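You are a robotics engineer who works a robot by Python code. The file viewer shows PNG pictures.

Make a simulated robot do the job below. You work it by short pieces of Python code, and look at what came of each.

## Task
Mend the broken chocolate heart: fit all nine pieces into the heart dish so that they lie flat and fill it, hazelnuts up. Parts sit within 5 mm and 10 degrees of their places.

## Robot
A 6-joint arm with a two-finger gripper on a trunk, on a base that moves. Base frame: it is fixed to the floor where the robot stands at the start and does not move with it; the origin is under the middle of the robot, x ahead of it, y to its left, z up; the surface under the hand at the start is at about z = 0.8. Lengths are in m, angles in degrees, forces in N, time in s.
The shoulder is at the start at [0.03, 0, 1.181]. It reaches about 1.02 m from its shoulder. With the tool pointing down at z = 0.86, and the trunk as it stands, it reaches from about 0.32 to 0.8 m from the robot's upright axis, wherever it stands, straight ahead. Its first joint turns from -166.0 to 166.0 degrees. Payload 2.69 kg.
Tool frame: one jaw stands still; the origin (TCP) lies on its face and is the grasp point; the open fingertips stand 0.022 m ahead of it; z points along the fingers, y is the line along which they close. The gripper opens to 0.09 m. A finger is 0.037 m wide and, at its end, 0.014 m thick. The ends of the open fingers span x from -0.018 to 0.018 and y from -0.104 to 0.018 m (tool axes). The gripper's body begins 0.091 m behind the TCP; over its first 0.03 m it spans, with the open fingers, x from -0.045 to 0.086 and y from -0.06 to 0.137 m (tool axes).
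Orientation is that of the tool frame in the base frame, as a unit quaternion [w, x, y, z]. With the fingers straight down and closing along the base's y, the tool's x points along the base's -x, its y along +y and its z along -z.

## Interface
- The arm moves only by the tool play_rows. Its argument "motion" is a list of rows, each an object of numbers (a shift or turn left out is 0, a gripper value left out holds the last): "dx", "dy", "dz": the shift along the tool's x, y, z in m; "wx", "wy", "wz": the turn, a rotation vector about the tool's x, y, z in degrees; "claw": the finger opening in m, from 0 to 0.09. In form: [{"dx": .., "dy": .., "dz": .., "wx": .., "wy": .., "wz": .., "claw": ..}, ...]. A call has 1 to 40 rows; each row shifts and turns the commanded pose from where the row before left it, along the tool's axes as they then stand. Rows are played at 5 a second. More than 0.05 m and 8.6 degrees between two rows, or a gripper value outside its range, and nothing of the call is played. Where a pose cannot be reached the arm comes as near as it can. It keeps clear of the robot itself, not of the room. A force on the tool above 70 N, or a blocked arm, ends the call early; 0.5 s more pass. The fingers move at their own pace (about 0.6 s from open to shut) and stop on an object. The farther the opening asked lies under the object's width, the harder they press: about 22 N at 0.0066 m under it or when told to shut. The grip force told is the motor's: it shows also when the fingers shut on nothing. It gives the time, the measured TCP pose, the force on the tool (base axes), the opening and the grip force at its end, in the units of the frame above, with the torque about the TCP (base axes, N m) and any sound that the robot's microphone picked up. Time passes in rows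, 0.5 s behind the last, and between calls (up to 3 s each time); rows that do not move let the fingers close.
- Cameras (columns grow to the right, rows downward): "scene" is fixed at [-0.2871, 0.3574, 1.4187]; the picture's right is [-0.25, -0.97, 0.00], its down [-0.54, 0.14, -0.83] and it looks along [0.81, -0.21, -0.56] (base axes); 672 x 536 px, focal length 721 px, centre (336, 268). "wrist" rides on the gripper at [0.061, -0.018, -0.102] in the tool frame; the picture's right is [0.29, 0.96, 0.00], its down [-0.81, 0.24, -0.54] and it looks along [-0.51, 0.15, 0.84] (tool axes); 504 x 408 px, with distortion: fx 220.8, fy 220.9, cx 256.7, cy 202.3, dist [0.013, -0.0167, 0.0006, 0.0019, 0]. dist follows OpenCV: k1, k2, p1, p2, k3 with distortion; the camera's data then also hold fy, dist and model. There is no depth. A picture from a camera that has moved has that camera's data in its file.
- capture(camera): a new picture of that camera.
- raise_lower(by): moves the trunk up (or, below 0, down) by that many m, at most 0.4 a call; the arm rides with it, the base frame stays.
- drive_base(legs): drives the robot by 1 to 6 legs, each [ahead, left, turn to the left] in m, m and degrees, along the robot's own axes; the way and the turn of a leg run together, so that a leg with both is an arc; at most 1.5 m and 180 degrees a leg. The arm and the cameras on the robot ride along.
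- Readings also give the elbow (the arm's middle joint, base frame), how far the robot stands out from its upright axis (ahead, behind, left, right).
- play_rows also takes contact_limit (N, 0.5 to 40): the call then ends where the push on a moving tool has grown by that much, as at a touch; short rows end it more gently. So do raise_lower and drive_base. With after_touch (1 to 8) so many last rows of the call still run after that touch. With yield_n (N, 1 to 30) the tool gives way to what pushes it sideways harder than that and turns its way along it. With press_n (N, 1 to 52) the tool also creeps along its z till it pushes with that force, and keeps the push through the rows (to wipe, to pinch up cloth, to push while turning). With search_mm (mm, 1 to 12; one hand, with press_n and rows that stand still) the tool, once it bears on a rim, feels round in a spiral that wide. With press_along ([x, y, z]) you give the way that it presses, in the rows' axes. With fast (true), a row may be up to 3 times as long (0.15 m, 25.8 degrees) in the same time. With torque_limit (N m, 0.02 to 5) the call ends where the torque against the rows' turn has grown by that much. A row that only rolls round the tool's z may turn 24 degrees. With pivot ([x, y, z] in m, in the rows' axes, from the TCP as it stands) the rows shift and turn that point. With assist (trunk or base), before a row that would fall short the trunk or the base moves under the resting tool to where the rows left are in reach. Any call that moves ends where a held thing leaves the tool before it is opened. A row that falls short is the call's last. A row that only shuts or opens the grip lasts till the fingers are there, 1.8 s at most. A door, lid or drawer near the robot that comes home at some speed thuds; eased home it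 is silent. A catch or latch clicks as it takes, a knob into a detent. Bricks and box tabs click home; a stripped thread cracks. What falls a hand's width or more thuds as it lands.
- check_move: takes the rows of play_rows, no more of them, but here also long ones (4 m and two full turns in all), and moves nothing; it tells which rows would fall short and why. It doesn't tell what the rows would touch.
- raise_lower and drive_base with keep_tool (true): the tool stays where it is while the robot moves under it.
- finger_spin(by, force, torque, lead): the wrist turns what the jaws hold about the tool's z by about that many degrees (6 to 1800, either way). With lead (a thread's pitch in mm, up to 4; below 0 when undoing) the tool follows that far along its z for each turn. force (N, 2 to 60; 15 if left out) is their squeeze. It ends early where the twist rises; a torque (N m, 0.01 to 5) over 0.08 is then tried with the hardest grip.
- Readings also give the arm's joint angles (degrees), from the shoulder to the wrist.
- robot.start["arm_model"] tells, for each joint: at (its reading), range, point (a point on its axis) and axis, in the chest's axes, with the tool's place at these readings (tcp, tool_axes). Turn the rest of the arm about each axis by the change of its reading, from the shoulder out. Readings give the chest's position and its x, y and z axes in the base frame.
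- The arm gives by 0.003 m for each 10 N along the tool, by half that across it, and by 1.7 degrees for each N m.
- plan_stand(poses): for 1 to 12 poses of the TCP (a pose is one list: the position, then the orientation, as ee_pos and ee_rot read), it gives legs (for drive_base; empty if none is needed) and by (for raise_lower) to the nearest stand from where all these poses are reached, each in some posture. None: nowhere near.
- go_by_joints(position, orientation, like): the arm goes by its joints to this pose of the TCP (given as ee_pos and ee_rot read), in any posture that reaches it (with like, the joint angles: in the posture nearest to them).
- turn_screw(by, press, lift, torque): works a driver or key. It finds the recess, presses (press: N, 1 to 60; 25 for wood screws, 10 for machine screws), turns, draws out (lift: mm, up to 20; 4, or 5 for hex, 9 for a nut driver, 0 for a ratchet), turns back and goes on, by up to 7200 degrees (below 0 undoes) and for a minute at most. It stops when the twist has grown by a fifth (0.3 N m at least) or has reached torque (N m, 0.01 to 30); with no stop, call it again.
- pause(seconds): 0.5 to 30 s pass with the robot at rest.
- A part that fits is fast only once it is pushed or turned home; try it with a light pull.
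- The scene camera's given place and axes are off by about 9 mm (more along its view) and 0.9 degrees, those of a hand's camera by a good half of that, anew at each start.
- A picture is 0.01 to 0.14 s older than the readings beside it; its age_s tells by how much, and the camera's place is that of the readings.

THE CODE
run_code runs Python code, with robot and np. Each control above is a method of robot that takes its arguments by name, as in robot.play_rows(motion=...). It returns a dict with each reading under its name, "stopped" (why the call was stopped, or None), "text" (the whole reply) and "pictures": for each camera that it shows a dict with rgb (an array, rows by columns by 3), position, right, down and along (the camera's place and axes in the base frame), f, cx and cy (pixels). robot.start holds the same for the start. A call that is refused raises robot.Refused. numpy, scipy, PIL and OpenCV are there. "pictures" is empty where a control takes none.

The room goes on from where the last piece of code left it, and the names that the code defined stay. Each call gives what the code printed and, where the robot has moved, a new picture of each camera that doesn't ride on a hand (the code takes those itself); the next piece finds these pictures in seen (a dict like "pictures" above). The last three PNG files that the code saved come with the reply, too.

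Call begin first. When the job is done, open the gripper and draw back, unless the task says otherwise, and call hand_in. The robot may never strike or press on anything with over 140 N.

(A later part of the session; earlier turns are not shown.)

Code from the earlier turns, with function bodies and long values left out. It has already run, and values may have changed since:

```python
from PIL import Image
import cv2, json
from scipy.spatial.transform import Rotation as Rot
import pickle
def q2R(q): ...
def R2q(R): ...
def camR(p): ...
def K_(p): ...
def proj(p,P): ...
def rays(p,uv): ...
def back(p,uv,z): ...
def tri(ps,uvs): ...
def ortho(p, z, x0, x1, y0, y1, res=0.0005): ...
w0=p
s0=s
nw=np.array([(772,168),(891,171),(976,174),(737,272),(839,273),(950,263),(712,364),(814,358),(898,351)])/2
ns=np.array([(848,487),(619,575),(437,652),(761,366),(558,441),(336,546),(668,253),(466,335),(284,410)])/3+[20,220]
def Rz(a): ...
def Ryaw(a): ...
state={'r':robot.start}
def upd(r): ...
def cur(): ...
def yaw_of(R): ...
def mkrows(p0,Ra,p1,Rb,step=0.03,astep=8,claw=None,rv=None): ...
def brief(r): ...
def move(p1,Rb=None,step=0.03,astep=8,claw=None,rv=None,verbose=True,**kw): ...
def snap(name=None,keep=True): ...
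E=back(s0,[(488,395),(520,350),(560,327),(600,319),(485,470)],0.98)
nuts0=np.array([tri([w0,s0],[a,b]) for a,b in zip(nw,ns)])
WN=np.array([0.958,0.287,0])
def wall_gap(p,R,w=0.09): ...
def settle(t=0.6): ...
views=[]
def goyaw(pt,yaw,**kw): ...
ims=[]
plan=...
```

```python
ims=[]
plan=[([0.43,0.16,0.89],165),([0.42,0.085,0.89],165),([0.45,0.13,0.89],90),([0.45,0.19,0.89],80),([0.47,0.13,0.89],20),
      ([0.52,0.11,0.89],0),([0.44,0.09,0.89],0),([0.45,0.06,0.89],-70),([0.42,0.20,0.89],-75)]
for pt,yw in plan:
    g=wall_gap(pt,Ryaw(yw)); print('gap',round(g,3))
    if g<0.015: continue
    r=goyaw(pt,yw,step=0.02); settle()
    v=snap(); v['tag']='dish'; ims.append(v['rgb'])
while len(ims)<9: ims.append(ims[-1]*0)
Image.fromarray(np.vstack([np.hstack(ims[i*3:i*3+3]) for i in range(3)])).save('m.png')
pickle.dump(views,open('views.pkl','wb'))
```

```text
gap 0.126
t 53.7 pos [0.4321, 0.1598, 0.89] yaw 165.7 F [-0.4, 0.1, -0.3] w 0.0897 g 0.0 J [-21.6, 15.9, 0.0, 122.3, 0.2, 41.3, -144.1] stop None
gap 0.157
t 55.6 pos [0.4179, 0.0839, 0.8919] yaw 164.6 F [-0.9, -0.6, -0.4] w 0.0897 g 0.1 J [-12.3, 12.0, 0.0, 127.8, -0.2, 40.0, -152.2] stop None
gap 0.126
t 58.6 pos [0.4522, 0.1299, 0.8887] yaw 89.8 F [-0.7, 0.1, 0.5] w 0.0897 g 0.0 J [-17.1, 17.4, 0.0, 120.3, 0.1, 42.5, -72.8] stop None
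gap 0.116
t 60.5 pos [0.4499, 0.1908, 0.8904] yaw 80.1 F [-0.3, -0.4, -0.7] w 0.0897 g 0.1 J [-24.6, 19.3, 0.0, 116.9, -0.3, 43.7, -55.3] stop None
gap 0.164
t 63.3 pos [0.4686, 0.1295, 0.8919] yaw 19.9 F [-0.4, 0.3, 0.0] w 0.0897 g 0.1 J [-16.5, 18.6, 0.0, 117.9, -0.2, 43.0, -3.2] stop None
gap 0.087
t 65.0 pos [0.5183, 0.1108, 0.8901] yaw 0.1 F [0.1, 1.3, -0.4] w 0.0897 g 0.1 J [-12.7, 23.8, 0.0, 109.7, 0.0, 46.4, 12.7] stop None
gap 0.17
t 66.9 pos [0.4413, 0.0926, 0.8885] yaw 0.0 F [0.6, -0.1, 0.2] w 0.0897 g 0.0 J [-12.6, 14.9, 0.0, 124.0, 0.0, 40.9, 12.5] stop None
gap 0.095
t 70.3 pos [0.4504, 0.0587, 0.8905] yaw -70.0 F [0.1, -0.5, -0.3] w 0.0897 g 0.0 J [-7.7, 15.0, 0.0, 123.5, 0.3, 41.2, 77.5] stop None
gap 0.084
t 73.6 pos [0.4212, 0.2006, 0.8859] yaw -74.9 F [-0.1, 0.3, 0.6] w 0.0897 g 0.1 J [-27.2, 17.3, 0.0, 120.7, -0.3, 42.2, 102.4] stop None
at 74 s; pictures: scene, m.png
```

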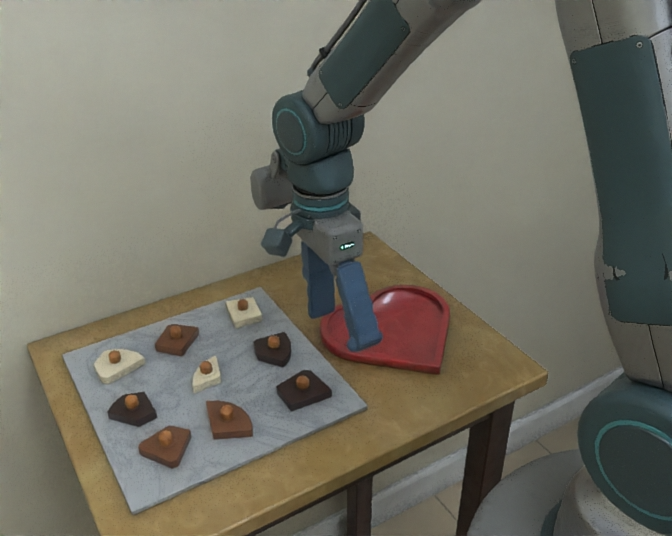

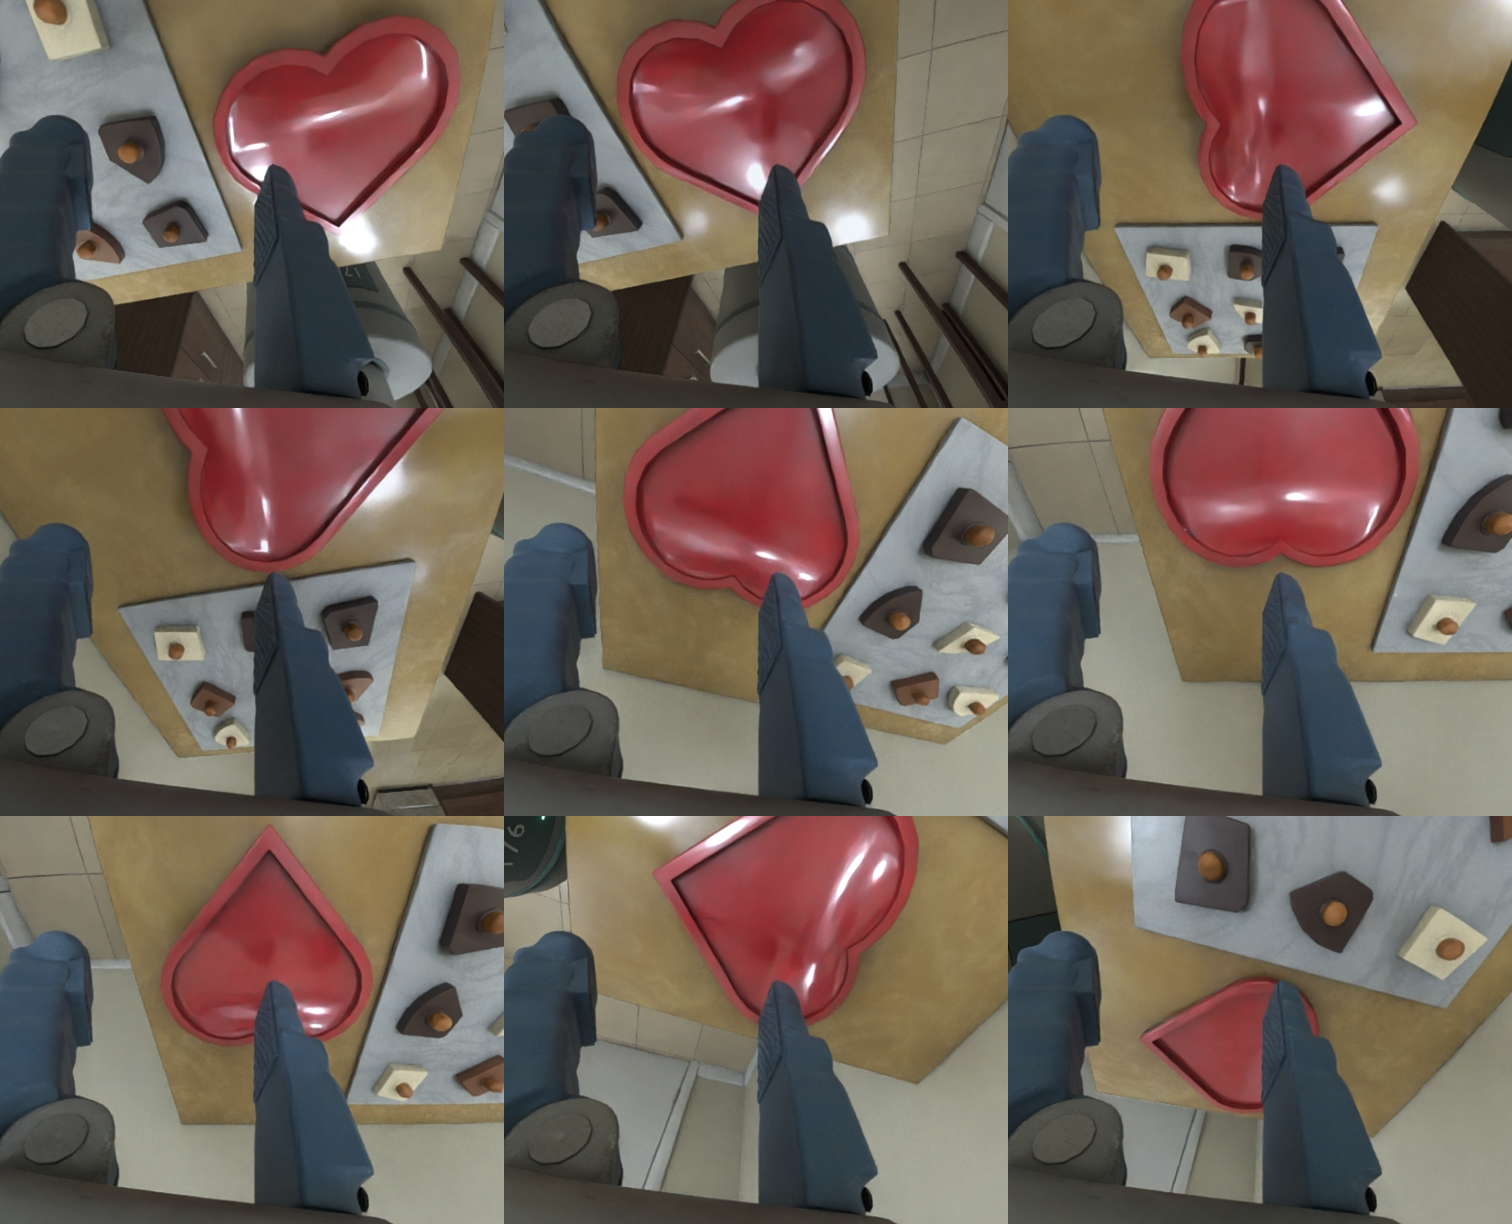

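```python
gm=np.zeros((408,504),np.uint8)
cv2.fillPoly(gm,[np.array([(0,150),(8,130),(30,122),(45,111),(70,112),(92,130),(97,180),(96,232),(80,235),(80,280),(112,290),(122,325),(122,366),(250,383),(251,200),(266,161),(280,161),(298,183),(307,216),(326,221),(334,258),(347,272),(378,355),(373,375),(372,396),(400,408),(0,408)])],255)
def visible(p,uv,m=gm,b=3):
    u=np.round(uv).astype(int)
    ok=(u[:,0]>=b)&(u[:,0]<p['rgb'].shape[1]-b)&(u[:,1]>=b)&(u[:,1]<p['rgb'].shape[0]-b)
    o=ok.copy(); mm=p.get('mask',m)
    o[ok]=mm[u[ok,1],u[ok,0]]==0
    return o
def best_views(c,rad=0.035,n=6,vs=None):
    out=[]
    for k,v in enumerate(vs or views):
        ring=np.array([[c[0]+rad*np.cos(a),c[1]+rad*np.sin(a),c[2]] for a in np.linspace(0,2*np.pi,16,endpoint=False)]+[list(c)])
        uv=proj(v,ring); f=visible(v,uv).mean()
        if f>0.85: out.append((cv2.contourArea(uv[:16].astype(np.float32))*f**3,k))
    out.sort(reverse=True); return [k for a,k in out[:n]]
rowsim=[]
for i in range(9):
    c=np.array([nuts0[i,0],nuts0[i,1],0.815])
    ks=best_views(c,0.03); print(i,ks)
    ims=[ortho(views[k],0.815,c[0]-0.045,c[0]+0.045,c[1]-0.045,c[1]+0.045,0.0004)[:224,:224] for k in ks]
    while len(ims)<6: ims.append(ims[0]*0)
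    rowsim.append(np.hstack(ims))
Image.fromarray(np.vstack(rowsim[:5])).save('a.png');Image.fromarray(np.vstack(rowsim[5:])).save('b.png')
```

```text
0 [12, 0, 1, 11, 14, 18]
1 [13, 0, 2, 1, 16, 11]
2 [9, 2, 1, 10, 15, 17]
3 [12, 26, 4, 5, 11, 14]
4 [14, 4, 5, 10, 3, 17]
5 [4, 3, 14, 9, 13, 15]
6 [26, 11, 12, 7, 23, 4]
7 [17, 7, 8, 6, 12, 5]
8 [7, 8, 5, 4, 12, 0]
at 74 s; pictures: a.png, b.png
```

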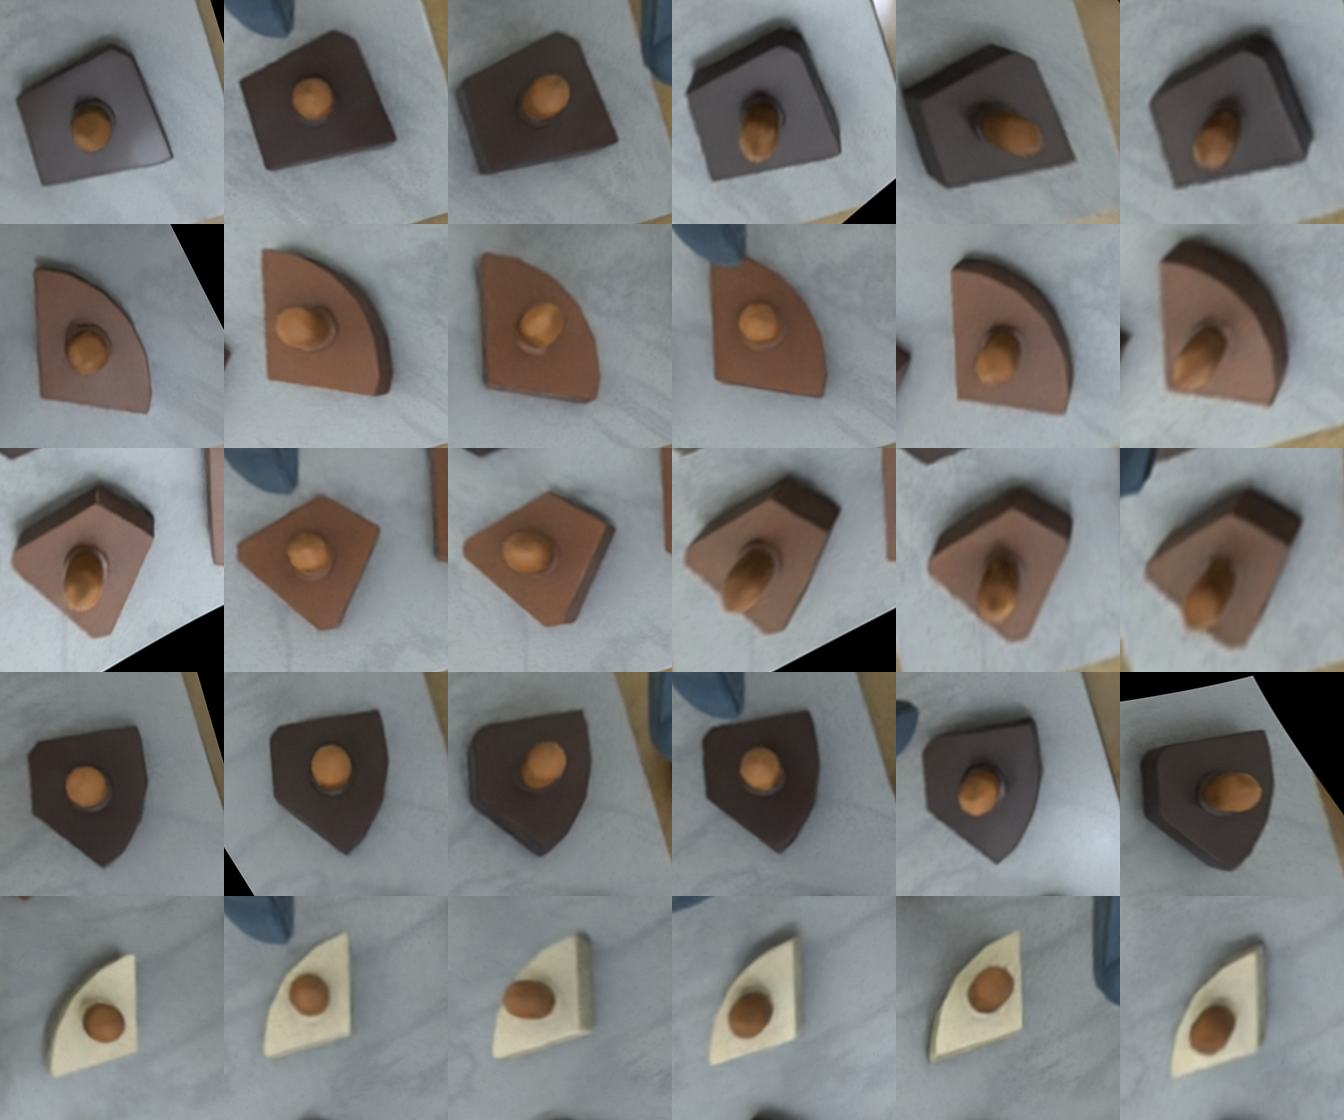

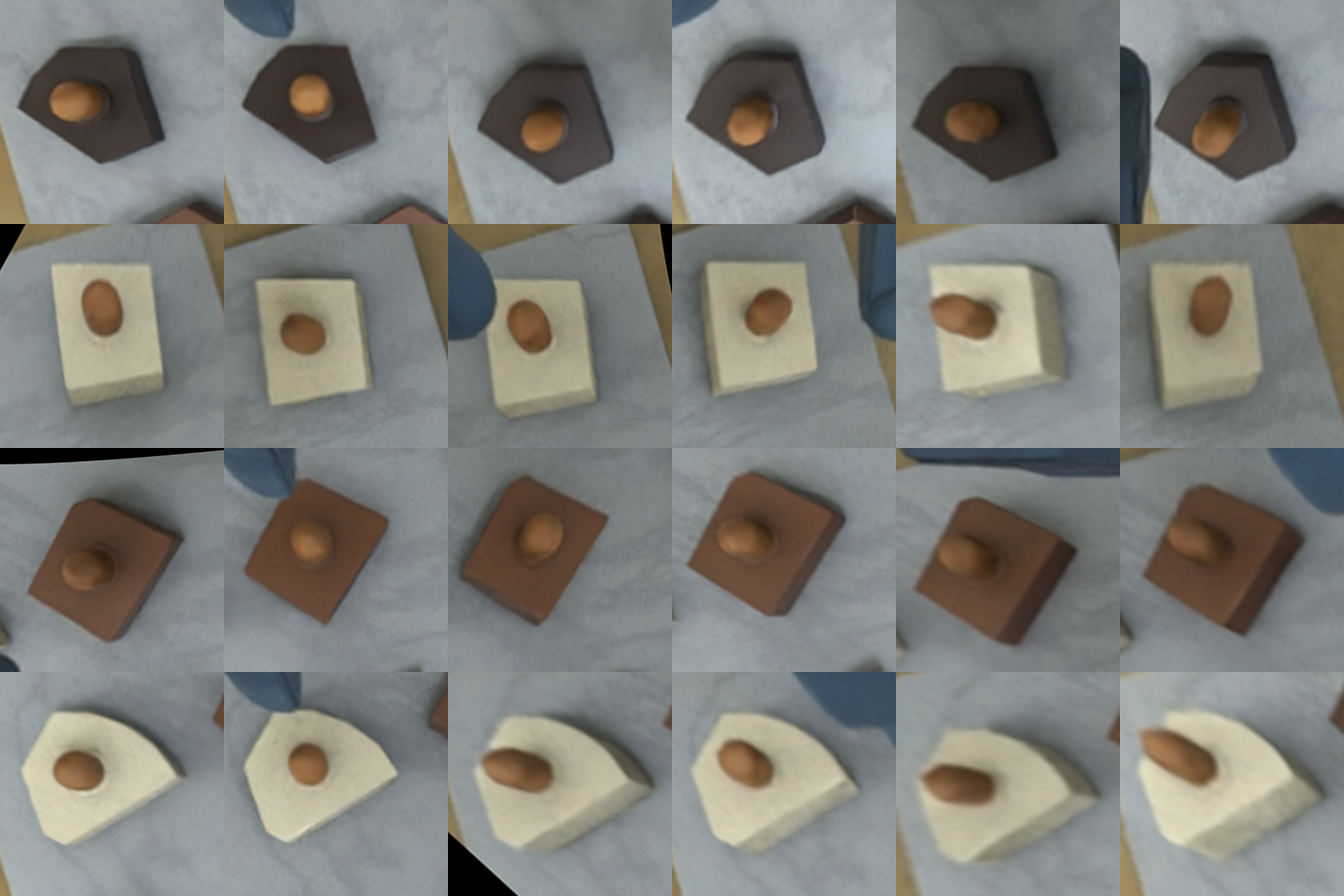

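```python
from scipy.optimize import least_squares
from scipy import ndimage as ndi
obs=[]
for k,v in enumerate(views):
    im=v['rgb'].astype(float)
    rr=(im[...,0]-im[...,2])/(im.sum(2)+10); rg=(im[...,0]-im[...,1])/(im.sum(2)+10)
    m=(rr>0.2)&(rg>0.10)&(rg<0.26)&(gm==0)
    lab,n=ndi.label(ndi.binary_opening(m))
    for i in [0,3,4,5,6,8]:
        uv=proj(v,nuts0[i])[0]
        if not visible(v,uv[None],b=15)[0]: continue
        dist=np.linalg.norm(nuts0[i]-v['position']); rp=220*0.009/dist
        best=None
        for j in range(1,n+1):
            ys,xs=np.nonzero(lab==j); c=np.array([xs.mean(),ys.mean()])
            if np.linalg.norm(c-uv)<1.6*rp and 0.55<len(xs)/(np.pi*rp*rp)<2.5 and not gm[ndi.binary_dilation(lab==j,iterations=2)].any() and ys.min()>1 and xs.min()>1 and xs.max()<502:
                best=c
        if best is not None: obs.append((k,i,best))
print(len(obs))
def corr(v,he,dv=None):
    # he: shift (camera axes) and rotation vector (camera axes); dv: world shift and world rotation about the camera
    R=camR(v); pos=v['position']+R@he[:3]; R=R@Rot.from_rotvec(he[3:6]).as_matrix()
    if dv is not None:
        pos=pos+dv[:3]; R=Rot.from_rotvec(dv[3:6]).as_matrix()@R
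    q=dict(v); q['position']=pos; q['right'],q['down'],q['along']=R.T
    return q
def res(x):
    P=x[6:].reshape(9,3); cv=[corr(v,x[:6]) for v in views]
    return np.concatenate([proj(cv[k],P[i])[0]-uv for k,i,uv in obs]+[(P-nuts0).ravel()*1])
sol=least_squares(res,np.r_[np.zeros(6),nuts0.ravel()],loss='soft_l1',x_scale=0.001)
he=sol.x[:6]; print(he[:3]*1000,np.degrees(he[3:])); print(sol.x[6:].reshape(9,3).round(4))
e=res(sol.x)[:2*len(obs)].reshape(-1,2); print('rms',e.std(0), np.median(np.abs(e)))
for k in range(len(views)):
    ee=[e[j] for j,o in enumerate(obs) if o[0]==k]
    if ee: print(k,len(ee),np.mean(ee,0).round(2),np.std(ee,0).round(2))
```

```text
58
[ -1.1121889    5.52171567 -18.56346758] [-0.24043671 -0.15256243  0.08800394]
[[0.3501 0.2446 0.8385]
 [0.3246 0.3336 0.8251]
 [0.3038 0.4034 0.8241]
 [0.4345 0.2642 0.8389]
 [0.4072 0.3548 0.8393]
 [0.3704 0.4449 0.8397]
 [0.5243 0.2915 0.8396]
 [0.4859 0.3788 0.8267]
 [0.457  0.4631 0.8403]]
rms [0.75431683 0.72273192] 0.5059248144483348
0 4 [-0.25 -1.26] [0.33 0.92]
1 3 [-0.05 -0.14] [0.29 0.2 ]
2 1 [-0.06 -0.16] [0. 0.]
3 1 [ 0.29 -0.63] [0. 0.]
4 4 [-0.51 -0.06] [0.21 0.17]
5 3 [-0.01  1.43] [0.54 0.22]
7 1 [-0.35  0.6 ] [0. 0.]
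8 1 [-0.11 -1.41] [0. 0.]
9 1 [0.26 0.15] [0. 0.]
10 2 [1.25 0.13] [0.2  0.23]
11 3 [ 0.1 -0.3] [0.69 0.17]
12 4 [-0.27  0.59] [0.6 0.4]
13 1 [-0.69  0.31] [0. 0.]
14 3 [ 0.65 -0.48] [0.4  0.43]
15 4 [-0.59  0.  ] [0.27 0.34]
16 2 [-0.81  0.32] [0.26 0.21]
17 2 [ 1.28 -0.07] [0.1  0.23]
18 2 [0.87 0.29] [0.07 0.11]
20 3 [0.74 0.6 ] [0.1  0.19]
21 3 [ 0.96 -0.24] [0.01 0.11]
22 4 [-0.84  0.46] [0.58 0.32]
23 1 [-1.27  0.27] [0. 0.]
24 2 [-0.23  0.38] [0.56 0.11]
26 3 [ 0.79 -1.03] [0.33 0.09]
at 74 s; pictures: none, as the robot has not moved
```

```python
ims=[]
def tilt(yaw,rx=0,ry=0): return Ryaw(yaw)@Rot.from_rotvec(np.radians([rx,ry,0])).as_matrix()
r=goyaw([0.42,0.28,0.91],0,step=0.02)
plan=[([0.36,0.30,0.90],tilt(0,0,22)),([0.40,0.34,0.90],tilt(0,0,-20)),([0.40,0.33,0.91],tilt(0,22,0)),([0.41,0.33,0.91],tilt(0,-22,0))]
for pt,R in plan:
    print(R[:,2].round(2), round(wall_gap(pt,R),3), robot.check_move(motion=mkrows(*cur(),np.array(pt),R,step=0.05))['text'])
    # lowest point of the side bracket and of the open finger
    print((np.array(pt)+np.array([[0,0.15,-0.09],[0,-0.104,0.022],[0.09,0,-0.09]])@R.T)[:,2])
    r=move(pt,R,step=0.02,astep=6); settle()
    v=snap(); v['tag']='tilt'; ims.append(v['rgb'])
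r=move([0.42,0.28,0.91],Ryaw(0),step=0.02,astep=6)
Image.fromarray(np.vstack([np.hstack(ims[i*2:i*2+2]) for i in range(2)])).save('m.png')
pickle.dump(views,open('views.pkl','wb'))
```

```text
t 76.6 pos [0.4191, 0.2775, 0.9138] yaw 0.2 F [0.2, -0.7, 0.4] w 0.0897 g 0.0 J [-35.8, 19.0, 0.0, 112.7, -0.3, 48.0, 35.8] stop None
[-0.37  0.   -0.93] 0.153 every row is in reach
[0.98344655 0.87960196 1.01716114]
t 77.8 pos [0.358, 0.3004, 0.9023] yaw -0.2 F [-0.5, 0.2, -0.4] w 0.0897 g 0.1 J [-35.8, 25.8, 0.0, 107.3, 14.2, 65.5, 28.1] stop None
[ 0.34  0.   -0.94] 0.171 every row is in reach
[0.98457234 0.87932676 0.95379052]
t 80.4 pos [0.4019, 0.3422, 0.8986] yaw -0.2 F [-0.7, -0.5, 0.2] w 0.0897 g 0.0 J [-49.4, 18.4, 0.0, 119.4, -28.6, 32.2, 72.7] stop None
[ 0.   -0.37 -0.93] 0.132 every row is in reach
[0.93725556 0.92856104 0.99344655]
t 82.4 pos [0.3988, 0.3288, 0.9095] yaw 0.1 F [-0.5, 0.4, -0.3] w 0.0897 g 0.0 J [-48.6, 29.8, 0.0, 98.7, -15.6, 68.6, 56.3] stop None
[ 0.    0.37 -0.93] 0.144 every row is in reach
[1.04963754 0.85064287 0.99344655]
t 85.0 pos [0.4117, 0.3304, 0.9093] yaw 0.1 F [-0.6, -0.8, 0.1] w 0.0897 g 0.0 J [-32.4, 18.1, 0.0, 118.4, 32.4, 35.9, 7.1] stop None
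t 86.8 pos [0.4202, 0.2818, 0.9094] yaw -0.2 F [-0.3, -0.9, -0.4] w 0.0897 g 0.1 J [-35.9, 19.5, 0.0, 112.7, 0.0, 47.5, 36.1] stop None
at 87 s; pictures: scene, m.png
```

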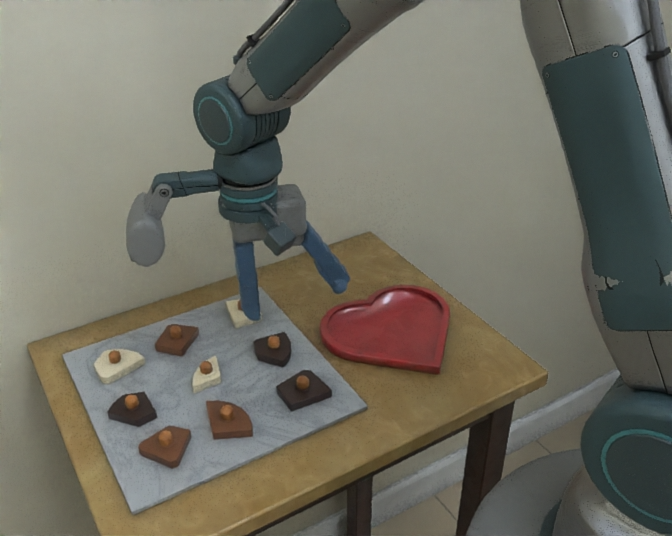

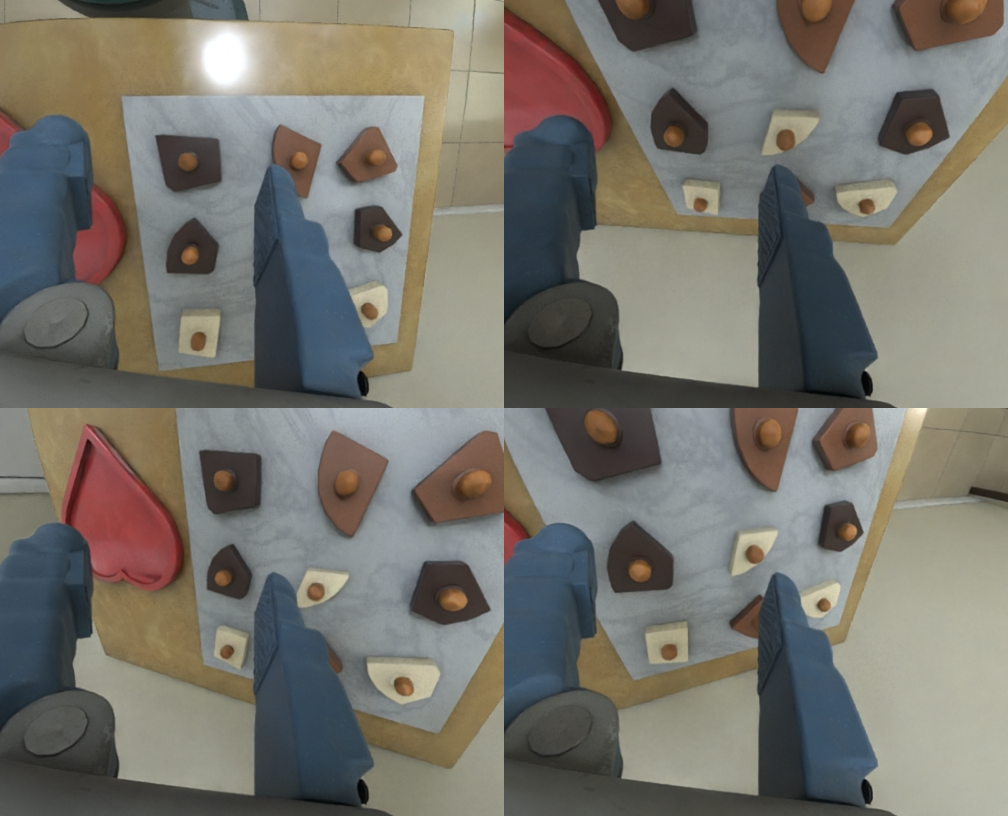

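```python
def detect_nuts(views,P,he,ids=(0,3,4,5,6,8)):
    obs=[]
    for k,v0 in enumerate(views):
        v=corr(v0,he)
        im=v['rgb'].astype(float)
        rr=(im[...,0]-im[...,2])/(im.sum(2)+10); rg=(im[...,0]-im[...,1])/(im.sum(2)+10)
        m=(rr>0.17)&(rg>0.085)&(rg<0.26)&(gm==0)
        lab,n=ndi.label(ndi.binary_fill_holes(ndi.binary_opening(m)))
        for i in ids:
            uv=proj(v,P[i])[0]
            if not visible(v,uv[None],b=15)[0]: continue
            dist=np.linalg.norm(P[i]-v['position']); rp=220*0.009/dist
            j=lab[int(round(uv[1])),int(round(uv[0]))]
            if j==0: continue
            ys,xs=np.nonzero(lab==j); c=np.array([xs.mean(),ys.mean()])
            if np.linalg.norm(c-uv)<0.8*rp and 0.55<len(xs)/(np.pi*rp*rp)<2.5 and not gm[ndi.binary_dilation(lab==j,iterations=2)].any() and ys.min()>1 and xs.min()>1 and xs.max()<502:
                obs.append((k,i,c))
    return obs
he=np.zeros(6); P=nuts0.copy(); P[:,1]+=0.005
for it in range(3):
    obs=detect_nuts(views,P,he)
    def res(x):
        Q=x[6:].reshape(9,3); cv=[corr(v,x[:6]) for v in views]
        return np.concatenate([proj(cv[k],Q[i])[0]-uv for k,i,uv in obs]+[(Q-P).ravel()*1,x[:3]/0.005,x[3:6]/0.01])
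    sol=least_squares(res,np.r_[he,P.ravel()],loss='soft_l1',x_scale=0.001)
    he=sol.x[:6]; P=sol.x[6:].reshape(9,3)
    print(len(obs),he[:3]*1000,np.degrees(he[3:]))
print(P.round(4))
e=res(sol.x)[:2*len(obs)].reshape(-1,2); print('rms',e.std(0))
v=views[0]; print('tool-frame shift',v['ee'][1].T@camR(v)@he[:3]*1000)
P[[1,2,7]]=nuts0[[1,2,7]]+(P-nuts0)[[0,3,4,5,6,8]].mean(0)
cv=[corr(v,he) for v in views]
bv={0:0,1:1,2:2,3:5,4:4,5:3,6:10,7:9,8:8}
tiles=[]
for i in range(9):
    c=P[i]
    t=ortho(cv[bv[i]],0.816,c[0]-0.045,c[0]+0.045,c[1]-0.045,c[1]+0.045,0.0002)[:450,:450].copy()
    t=np.clip((t/255.)**0.7*255,0,255).astype(np.uint8)
    tiles.append(t)
Image.fromarray(np.vstack([np.hstack(tiles[i*3:i*3+3]) for i in range(3)])).save('a.png')
```

```text
70 [-1.11844208 -3.14449113 -4.52315174] [-0.19747728 -0.14537499  0.12895071]
89 [-0.93995459 -1.89781711 -5.74418898] [-0.00231684 -0.20817379  0.09374394]
89 [-0.93995464 -1.8978162  -5.74419088] [-0.00231695 -0.20817378  0.09374394]
[[0.3502 0.2447 0.8237]
 [0.3246 0.3386 0.8251]
 [0.3038 0.4084 0.8241]
 [0.4344 0.2645 0.8238]
 [0.4072 0.3547 0.8243]
 [0.3703 0.4451 0.8247]
 [0.5244 0.2914 0.8245]
 [0.4859 0.3838 0.8267]
 [0.4571 0.4636 0.8246]]
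rms [0.77777293 0.74316481]
tool-frame shift [ 4.2094668  -2.25629872 -3.83020303]
at 87 s; pictures: a.png
```

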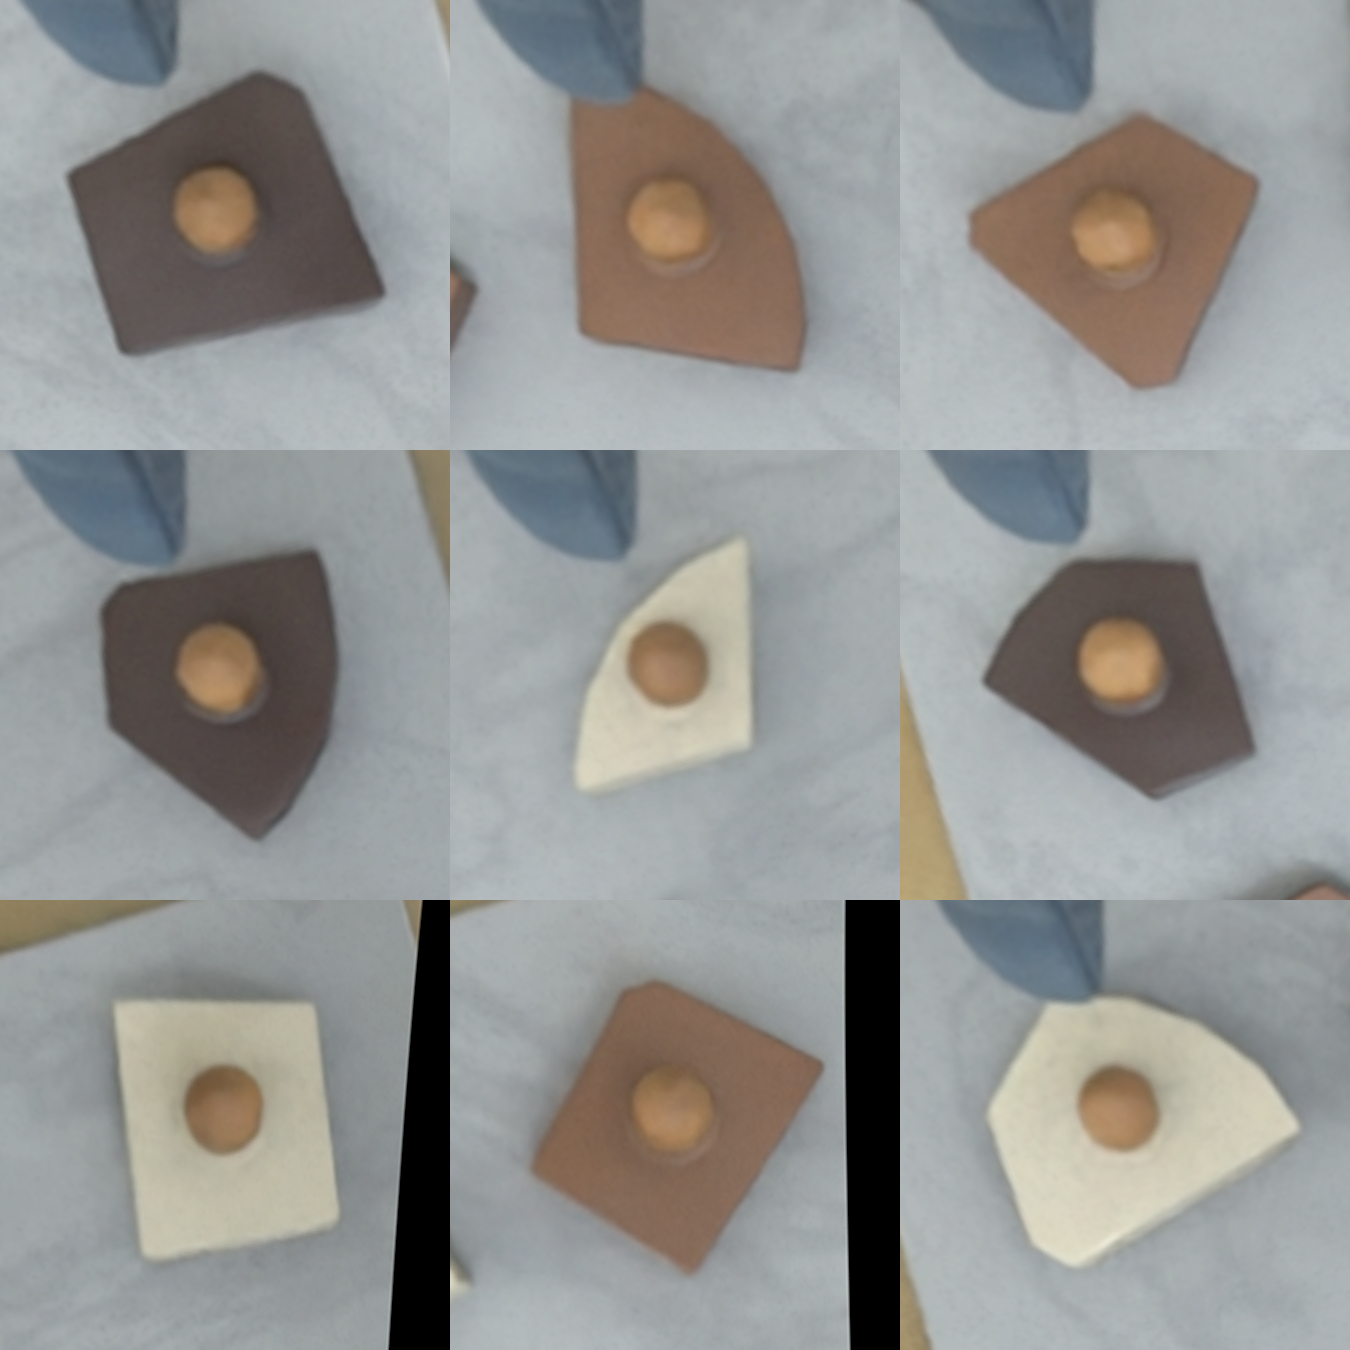

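```python
clicks=[[(68,177),(258,70),(302,89),(384,293),(122,350)],
[(570,85),(640,85),(715,122),(765,180),(797,255),(807,325),(799,371),(580,333)],
[(970,214),(1139,112),(1259,181),(1176,382),(1138,388),(970,243)],
[(102,607),(122,584),(318,550),(332,600),(339,665),(328,742),(295,803),(259,839),(108,720)],
[(746,536),(752,745),(575,788),(577,755),(590,688),(625,618),(683,567)],
[(1072,560),(1197,562),(1255,748),(1155,795),(983,681),(1015,617)],
[(114,1001),(315,1004),(339,1220),(141,1257)],
[(620,994),(657,980),(824,1064),(693,1274),(531,1167)],
[(1048,1000),(1125,996),(1200,1022),(1260,1066),(1300,1128),(1075,1266),(1033,1245),(986,1113)]]
def area(Q): return 0.5*np.sum(Q[:,0]*np.roll(Q[:,1],-1)-Q[:,1]*np.roll(Q[:,0],-1))
def centroid(Q):
    c=Q[:,0]*np.roll(Q[:,1],-1)-Q[:,1]*np.roll(Q[:,0],-1)
    return ((Q+np.roll(Q,-1,0))*c[:,None]).sum(0)/(3*c.sum())
polys=[]
for i,c in enumerate(clicks):
    c=np.array(c,float)-[450*(i%3),450*(i//3)]
    Q=np.c_[P[i,0]+0.045-c[:,1]*0.0002,P[i,1]+0.045-c[:,0]*0.0002]
    if area(Q)<0: Q=Q[::-1]
    polys.append(Q)
def edge_search(img,uv,nrm,rng=2.5,mode='col'):
    ts=np.arange(-rng-1.5,rng+1.51,0.25)
    pts=uv[:,None,:]+ts[None,:,None]*nrm[:,None,:]
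    tg=np.stack([-nrm[:,1],nrm[:,0]],1)
    prof=0
    for o in (-0.8,0,0.8):
        q=(pts+o*tg[:,None,:]).astype(np.float32)
        prof=prof+cv2.remap(img,q[...,0],q[...,1],cv2.INTER_CUBIC)/3
    if prof.ndim==2: prof=prof[...,None]
    g=(prof[:,4:]-prof[:,:-4]); tg_=ts[2:-2]
    if mode=='col': gmag=np.linalg.norm(g,axis=2)
    else: gmag=np.maximum(g[...,0],0)
    gm_=gmag.copy(); gm_[:,np.abs(tg_)>rng]=0
    j=gm_.argmax(1); ar=np.arange(len(j))
    # centroid round the peak
    w=np.maximum(gmag-0.5*gmag[ar,j][:,None],0)*(np.abs(tg_[None]-tg_[j][:,None])<=1.0)
    t=(w*tg_).sum(1)/(w.sum(1)+1e-9)
    return t,gmag[ar,j],np.abs(tg_[j])<rng-0.01
def feat(v,kind):
    im=v['rgb'].astype(np.float32)
    if kind=='white': return (im[...,2]-0.5*(im[...,0]+im[...,1]))*2   # rises to the outside
    return im[...,2]*0.6+im[...,1]*0.4
kinds=['dark','milk','milk','dark','white','dark','white','milk','white']
def nut_occl(v,X,c,r=0.0105,hz=0.013):
    # is the sight line to X close to the nut (ellipsoid at c)?
    s=np.array([r,r,hz]); o=(v['position']-c)/s; d=(X-v['position'])/s; d/=np.linalg.norm(d,axis=1,keepdims=True)
    return np.linalg.norm(np.cross(d,o),axis=1)<1.1
def collect(cvs,polys,zt,zb,NP,rng=2.5,ids=range(9)):
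    out=[]
    for k,v in enumerate(cvs):
        F={kd:feat(v,kd) for kd in ('white','dark')}
        for i in ids:
            Q=polys[i]; n=len(Q)
            if np.linalg.norm(v['position'][:2]-Q.mean(0))>0.17: continue
            for e in range(n):
                a,b=Q[e],Q[(e+1)%n]; L=np.linalg.norm(b-a); tn=(b-a)/L; no=np.array([tn[1],-tn[0]])
                side=no@(v['position'][:2]-a)>0
                m=max(1,int((L-0.003)/0.002)); s=(0.0015+(np.arange(m)+0.5)*(L-0.003)/m)/L
                X=np.c_[a+s[:,None]*(b-a),np.full(m,zb if side else zt)]
                uv=proj(v,X); t2=proj(v,X+np.r_[tn*1e-4,0])-uv; nn=np.c_[t2[:,1],-t2[:,0]]
                nn/=np.linalg.norm(nn,axis=1,keepdims=True)+1e-12
                nn*=np.sign(((proj(v,X+np.r_[no*1e-4,0])-uv)*nn).sum(1))[:,None]
                ok=visible(v,uv,b=6)&visible(v,uv+3*nn)&~nut_occl(v,X,NP[i])
                if not ok.any(): continue
                uv,nn,s=uv[ok],nn[ok],s[ok]
                t,g,o=edge_search(F['white' if kinds[i]=='white' else 'dark'],uv,nn,rng,'pos')
                for j in np.nonzero(o&(g>8))[0]:
                    out.append((k,i,e,s[j],side,*(uv[j]+t[j]*nn[j]),*nn[j]))
    return np.array(out,float)
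from scipy.sparse import lil_matrix
nv=len(views); off=np.cumsum([0]+[len(q) for q in polys]); 
zt,zb=0.816,0.804; dvs=np.zeros((nv,6)); polys0=[q.copy() for q in polys]
def unpack(x):
    he=x[:6]; zt,zb=x[6:8]; bias=x[8:14]; V=x[14:14+2*off[-1]].reshape(-1,2); dv=x[14+2*off[-1]:].reshape(nv,6)
    return he,zt,zb,bias,V,dv
x=np.r_[he,zt,zb,np.zeros(6),np.vstack(polys).ravel(),dvs.ravel()]
V0=np.vstack(polys0)
import time
for it,rng in enumerate([3.5,2.5,1.5]):
    t0=time.time()
    he,zt,zb,bias,V,dvs=unpack(x); polys=[V[off[i]:off[i+1]] for i in range(9)]
    cvs=[corr(v,he,d) for v,d in zip(views,dvs)]
    O=collect(cvs,polys,zt,zb,P,rng)
    kk=O[:,0].astype(int); ii=O[:,1].astype(int); ee=O[:,2].astype(int); ia=off[ii]+ee; ib=off[ii]+(ee+1)%np.diff(off)[ii]
    wh=np.array([kinds[i]=='white' for i in ii]); bi=(wh*2+O[:,4]).astype(int)
    sel=[np.nonzero(kk==k)[0] for k in range(nv)]
    def res(x):
        he,zt,zb,bias,V,dv=unpack(x)
        X=np.c_[V[ia]+O[:,3:4]*(V[ib]-V[ia]),np.where(O[:,4]>0,zb,zt)]
        r=np.zeros(len(O))
        for k in range(nv):
            s=sel[k]
            if len(s): r[s]=((proj(corr(views[k],he,dv[k]),X[s])-O[s,5:7])*O[s,7:9]).sum(1)
        r=(r+bias[bi]*1000)/0.5
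        r=np.sign(r)*np.sqrt(2*(np.sqrt(1+r*r)-1))
        return np.r_[r,he[:3]/0.005,he[3:]/0.01,bias/0.0002,(V-V0).ravel()/0.001,(dv/[0.0005,0.0005,0.0005,0.002,0.002,0.002]).ravel()]
    sol=least_squares(res,x,x_scale=0.001,max_nfev=6); x=sol.x
    he,zt,zb,bias,V,dvs=unpack(x)
    print(len(O),'rms',res(x)[:len(O)].std()*0.5,he[:3]*1000,np.degrees(he[3:]),zt,zb,bias*1000,time.time()-t0)
polys=[V[off[i]:off[i+1]].copy() for i in range(9)]
cvs=[corr(v,he,d) for v,d in zip(views,dvs)]
print(dvs[:,:3].std(0)*1000,np.degrees(dvs[:,3:].std(0)))
for i,Q in enumerate(polys):
    d=np.roll(Q,-1,0)-Q; L=np.linalg.norm(d,axis=1); an=np.degrees(np.arctan2(d[:,1],d[:,0]))
    print(i,kinds[i],'A',round(area(Q)*1e6),'c',centroid(Q).round(4),'nut',P[i].round(4),'\n   L',(L*1000).round(1),'\n   ang at start',(180-(an-np.roll(an,1))%360).round(0))
```

```text
6566 rms 0.34159997363673406 [-1.32261763 -2.3475995  -6.21688283] [-0.09907054 -0.12110114  0.17595066] 0.8169217452666018 0.8062755320030423 [ 2.31669789e-01  2.52102088e-01  2.84308346e-01 -2.76493877e-01
  1.03524669e-17  2.96078473e-18] 21.766716957092285
6881 rms 0.2722736354111351 [-1.30832438 -2.40584332 -6.27058879] [-0.12213425 -0.12627873  0.18392812] 0.8169931922091327 0.8063637066433873 [ 1.88423784e-01  1.95724004e-01  3.44452641e-01 -2.26214614e-01
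 -3.09491577e-19  8.08831203e-20] 20.645228624343872
6871 rms 0.24492249233250998 [-1.31553719 -2.36384725 -6.26724143] [-0.11427418 -0.12727586  0.18858003] 0.817037413937974 0.8064066071818279 [ 1.90032362e-01  1.91131482e-01  3.04979797e-01 -2.38650339e-01
  2.91524776e-19  4.28272554e-19] 20.27917504310608
[0.49293842 0.42634329 0.41902381] [0.07489354 0.06658812 0.05545487]
0 dark A 2325 c [0.3501 0.2446] nut [0.3502 0.2447 0.8237] 
   L [54.6 45.1  9.7 43.7 37.7] 
   ang at start [ 96.  79. 136. 128. 101.]
1 milk A 2098 c [0.3239 0.3396] nut [0.3257 0.3403 0.8237] 
   L [44.3  9.5 14.9 16.7 14.4 17.4 14.  53.3] 
   ang at start [102.  92. 162. 163. 160. 163. 160.  79.]
2 milk A 1854 c [0.3023 0.4104] nut [0.305  0.4102 0.8227] 
   L [43.3  7.5 44.3 27.8 40.2  6.3] 
   ang at start [134. 129. 125.  96. 119. 118.]
3 dark A 1994 c [0.4345 0.2643] nut [0.4344 0.2645 0.8238] 
   L [36.6 10.2 15.3 15.3 12.5 10.4 40.9  6.6 23.7] 
   ang at start [132.  98. 162. 162. 164. 173.  94. 136. 140.]
4 white A 1130 c [0.4074 0.3544] nut [0.4072 0.3547 0.8243] 
   L [15.1 15.7 13.   7.1 37.  40.2 15. ] 
   ang at start [163. 162. 162. 175.  68. 106.  65.]
5 dark A 1715 c [0.3705 0.4453] nut [0.3703 0.4451 0.8247] 
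   L [15.  40.7 23.5 39.3 25.1 16.2] 
   ang at start [162.  97. 122.  96. 110. 133.]
6 white A 1884 c [0.5244 0.2913] nut [0.5244 0.2914 0.8245] 
   L [39.9 43.4 39.9 51.5] 
   ang at start [86. 94. 98. 83.]
7 milk A 1944 c [0.4886 0.386 ] nut [0.487  0.3855 0.8253] 
   L [39.3 50.  37.8  7.7 40. ] 
   ang at start [ 94.  90.  84. 131. 140.]
8 white A 2097 c [0.4575 0.464 ] nut [0.4571 0.4636 0.8246] 
   L [27.6  9.4 53.4 15.3 14.9 15.4 14.7 26.4] 
   ang at start [132. 136. 122.  85. 161. 164. 161. 119.]
at 87 s; pictures: none, as the robot has not moved
```

```python
dc=np.array([0.44,0.092])
ims=[]
for k in [18,19,20,22,24,25]:
    t=ortho(cvs[k],0.813,dc[0]-0.11,dc[0]+0.11,dc[1]-0.11,dc[1]+0.11,0.0004)[:550,:550]
    ims.append(np.clip((t/255.)**0.8*280,0,255).astype(np.uint8))
Image.fromarray(np.vstack([np.hstack(ims[:3]),np.hstack(ims[3:])])).save('a.png')
Image.fromarray(np.hstack([cv2.resize(views[k]['rgb'][:260,100:480],None,fx=2.2,fy=2.2,interpolation=cv2.INTER_CUBIC) for k in (18,19)])).save('b.png')
```

```text
at 87 s; pictures: a.png, b.png
```

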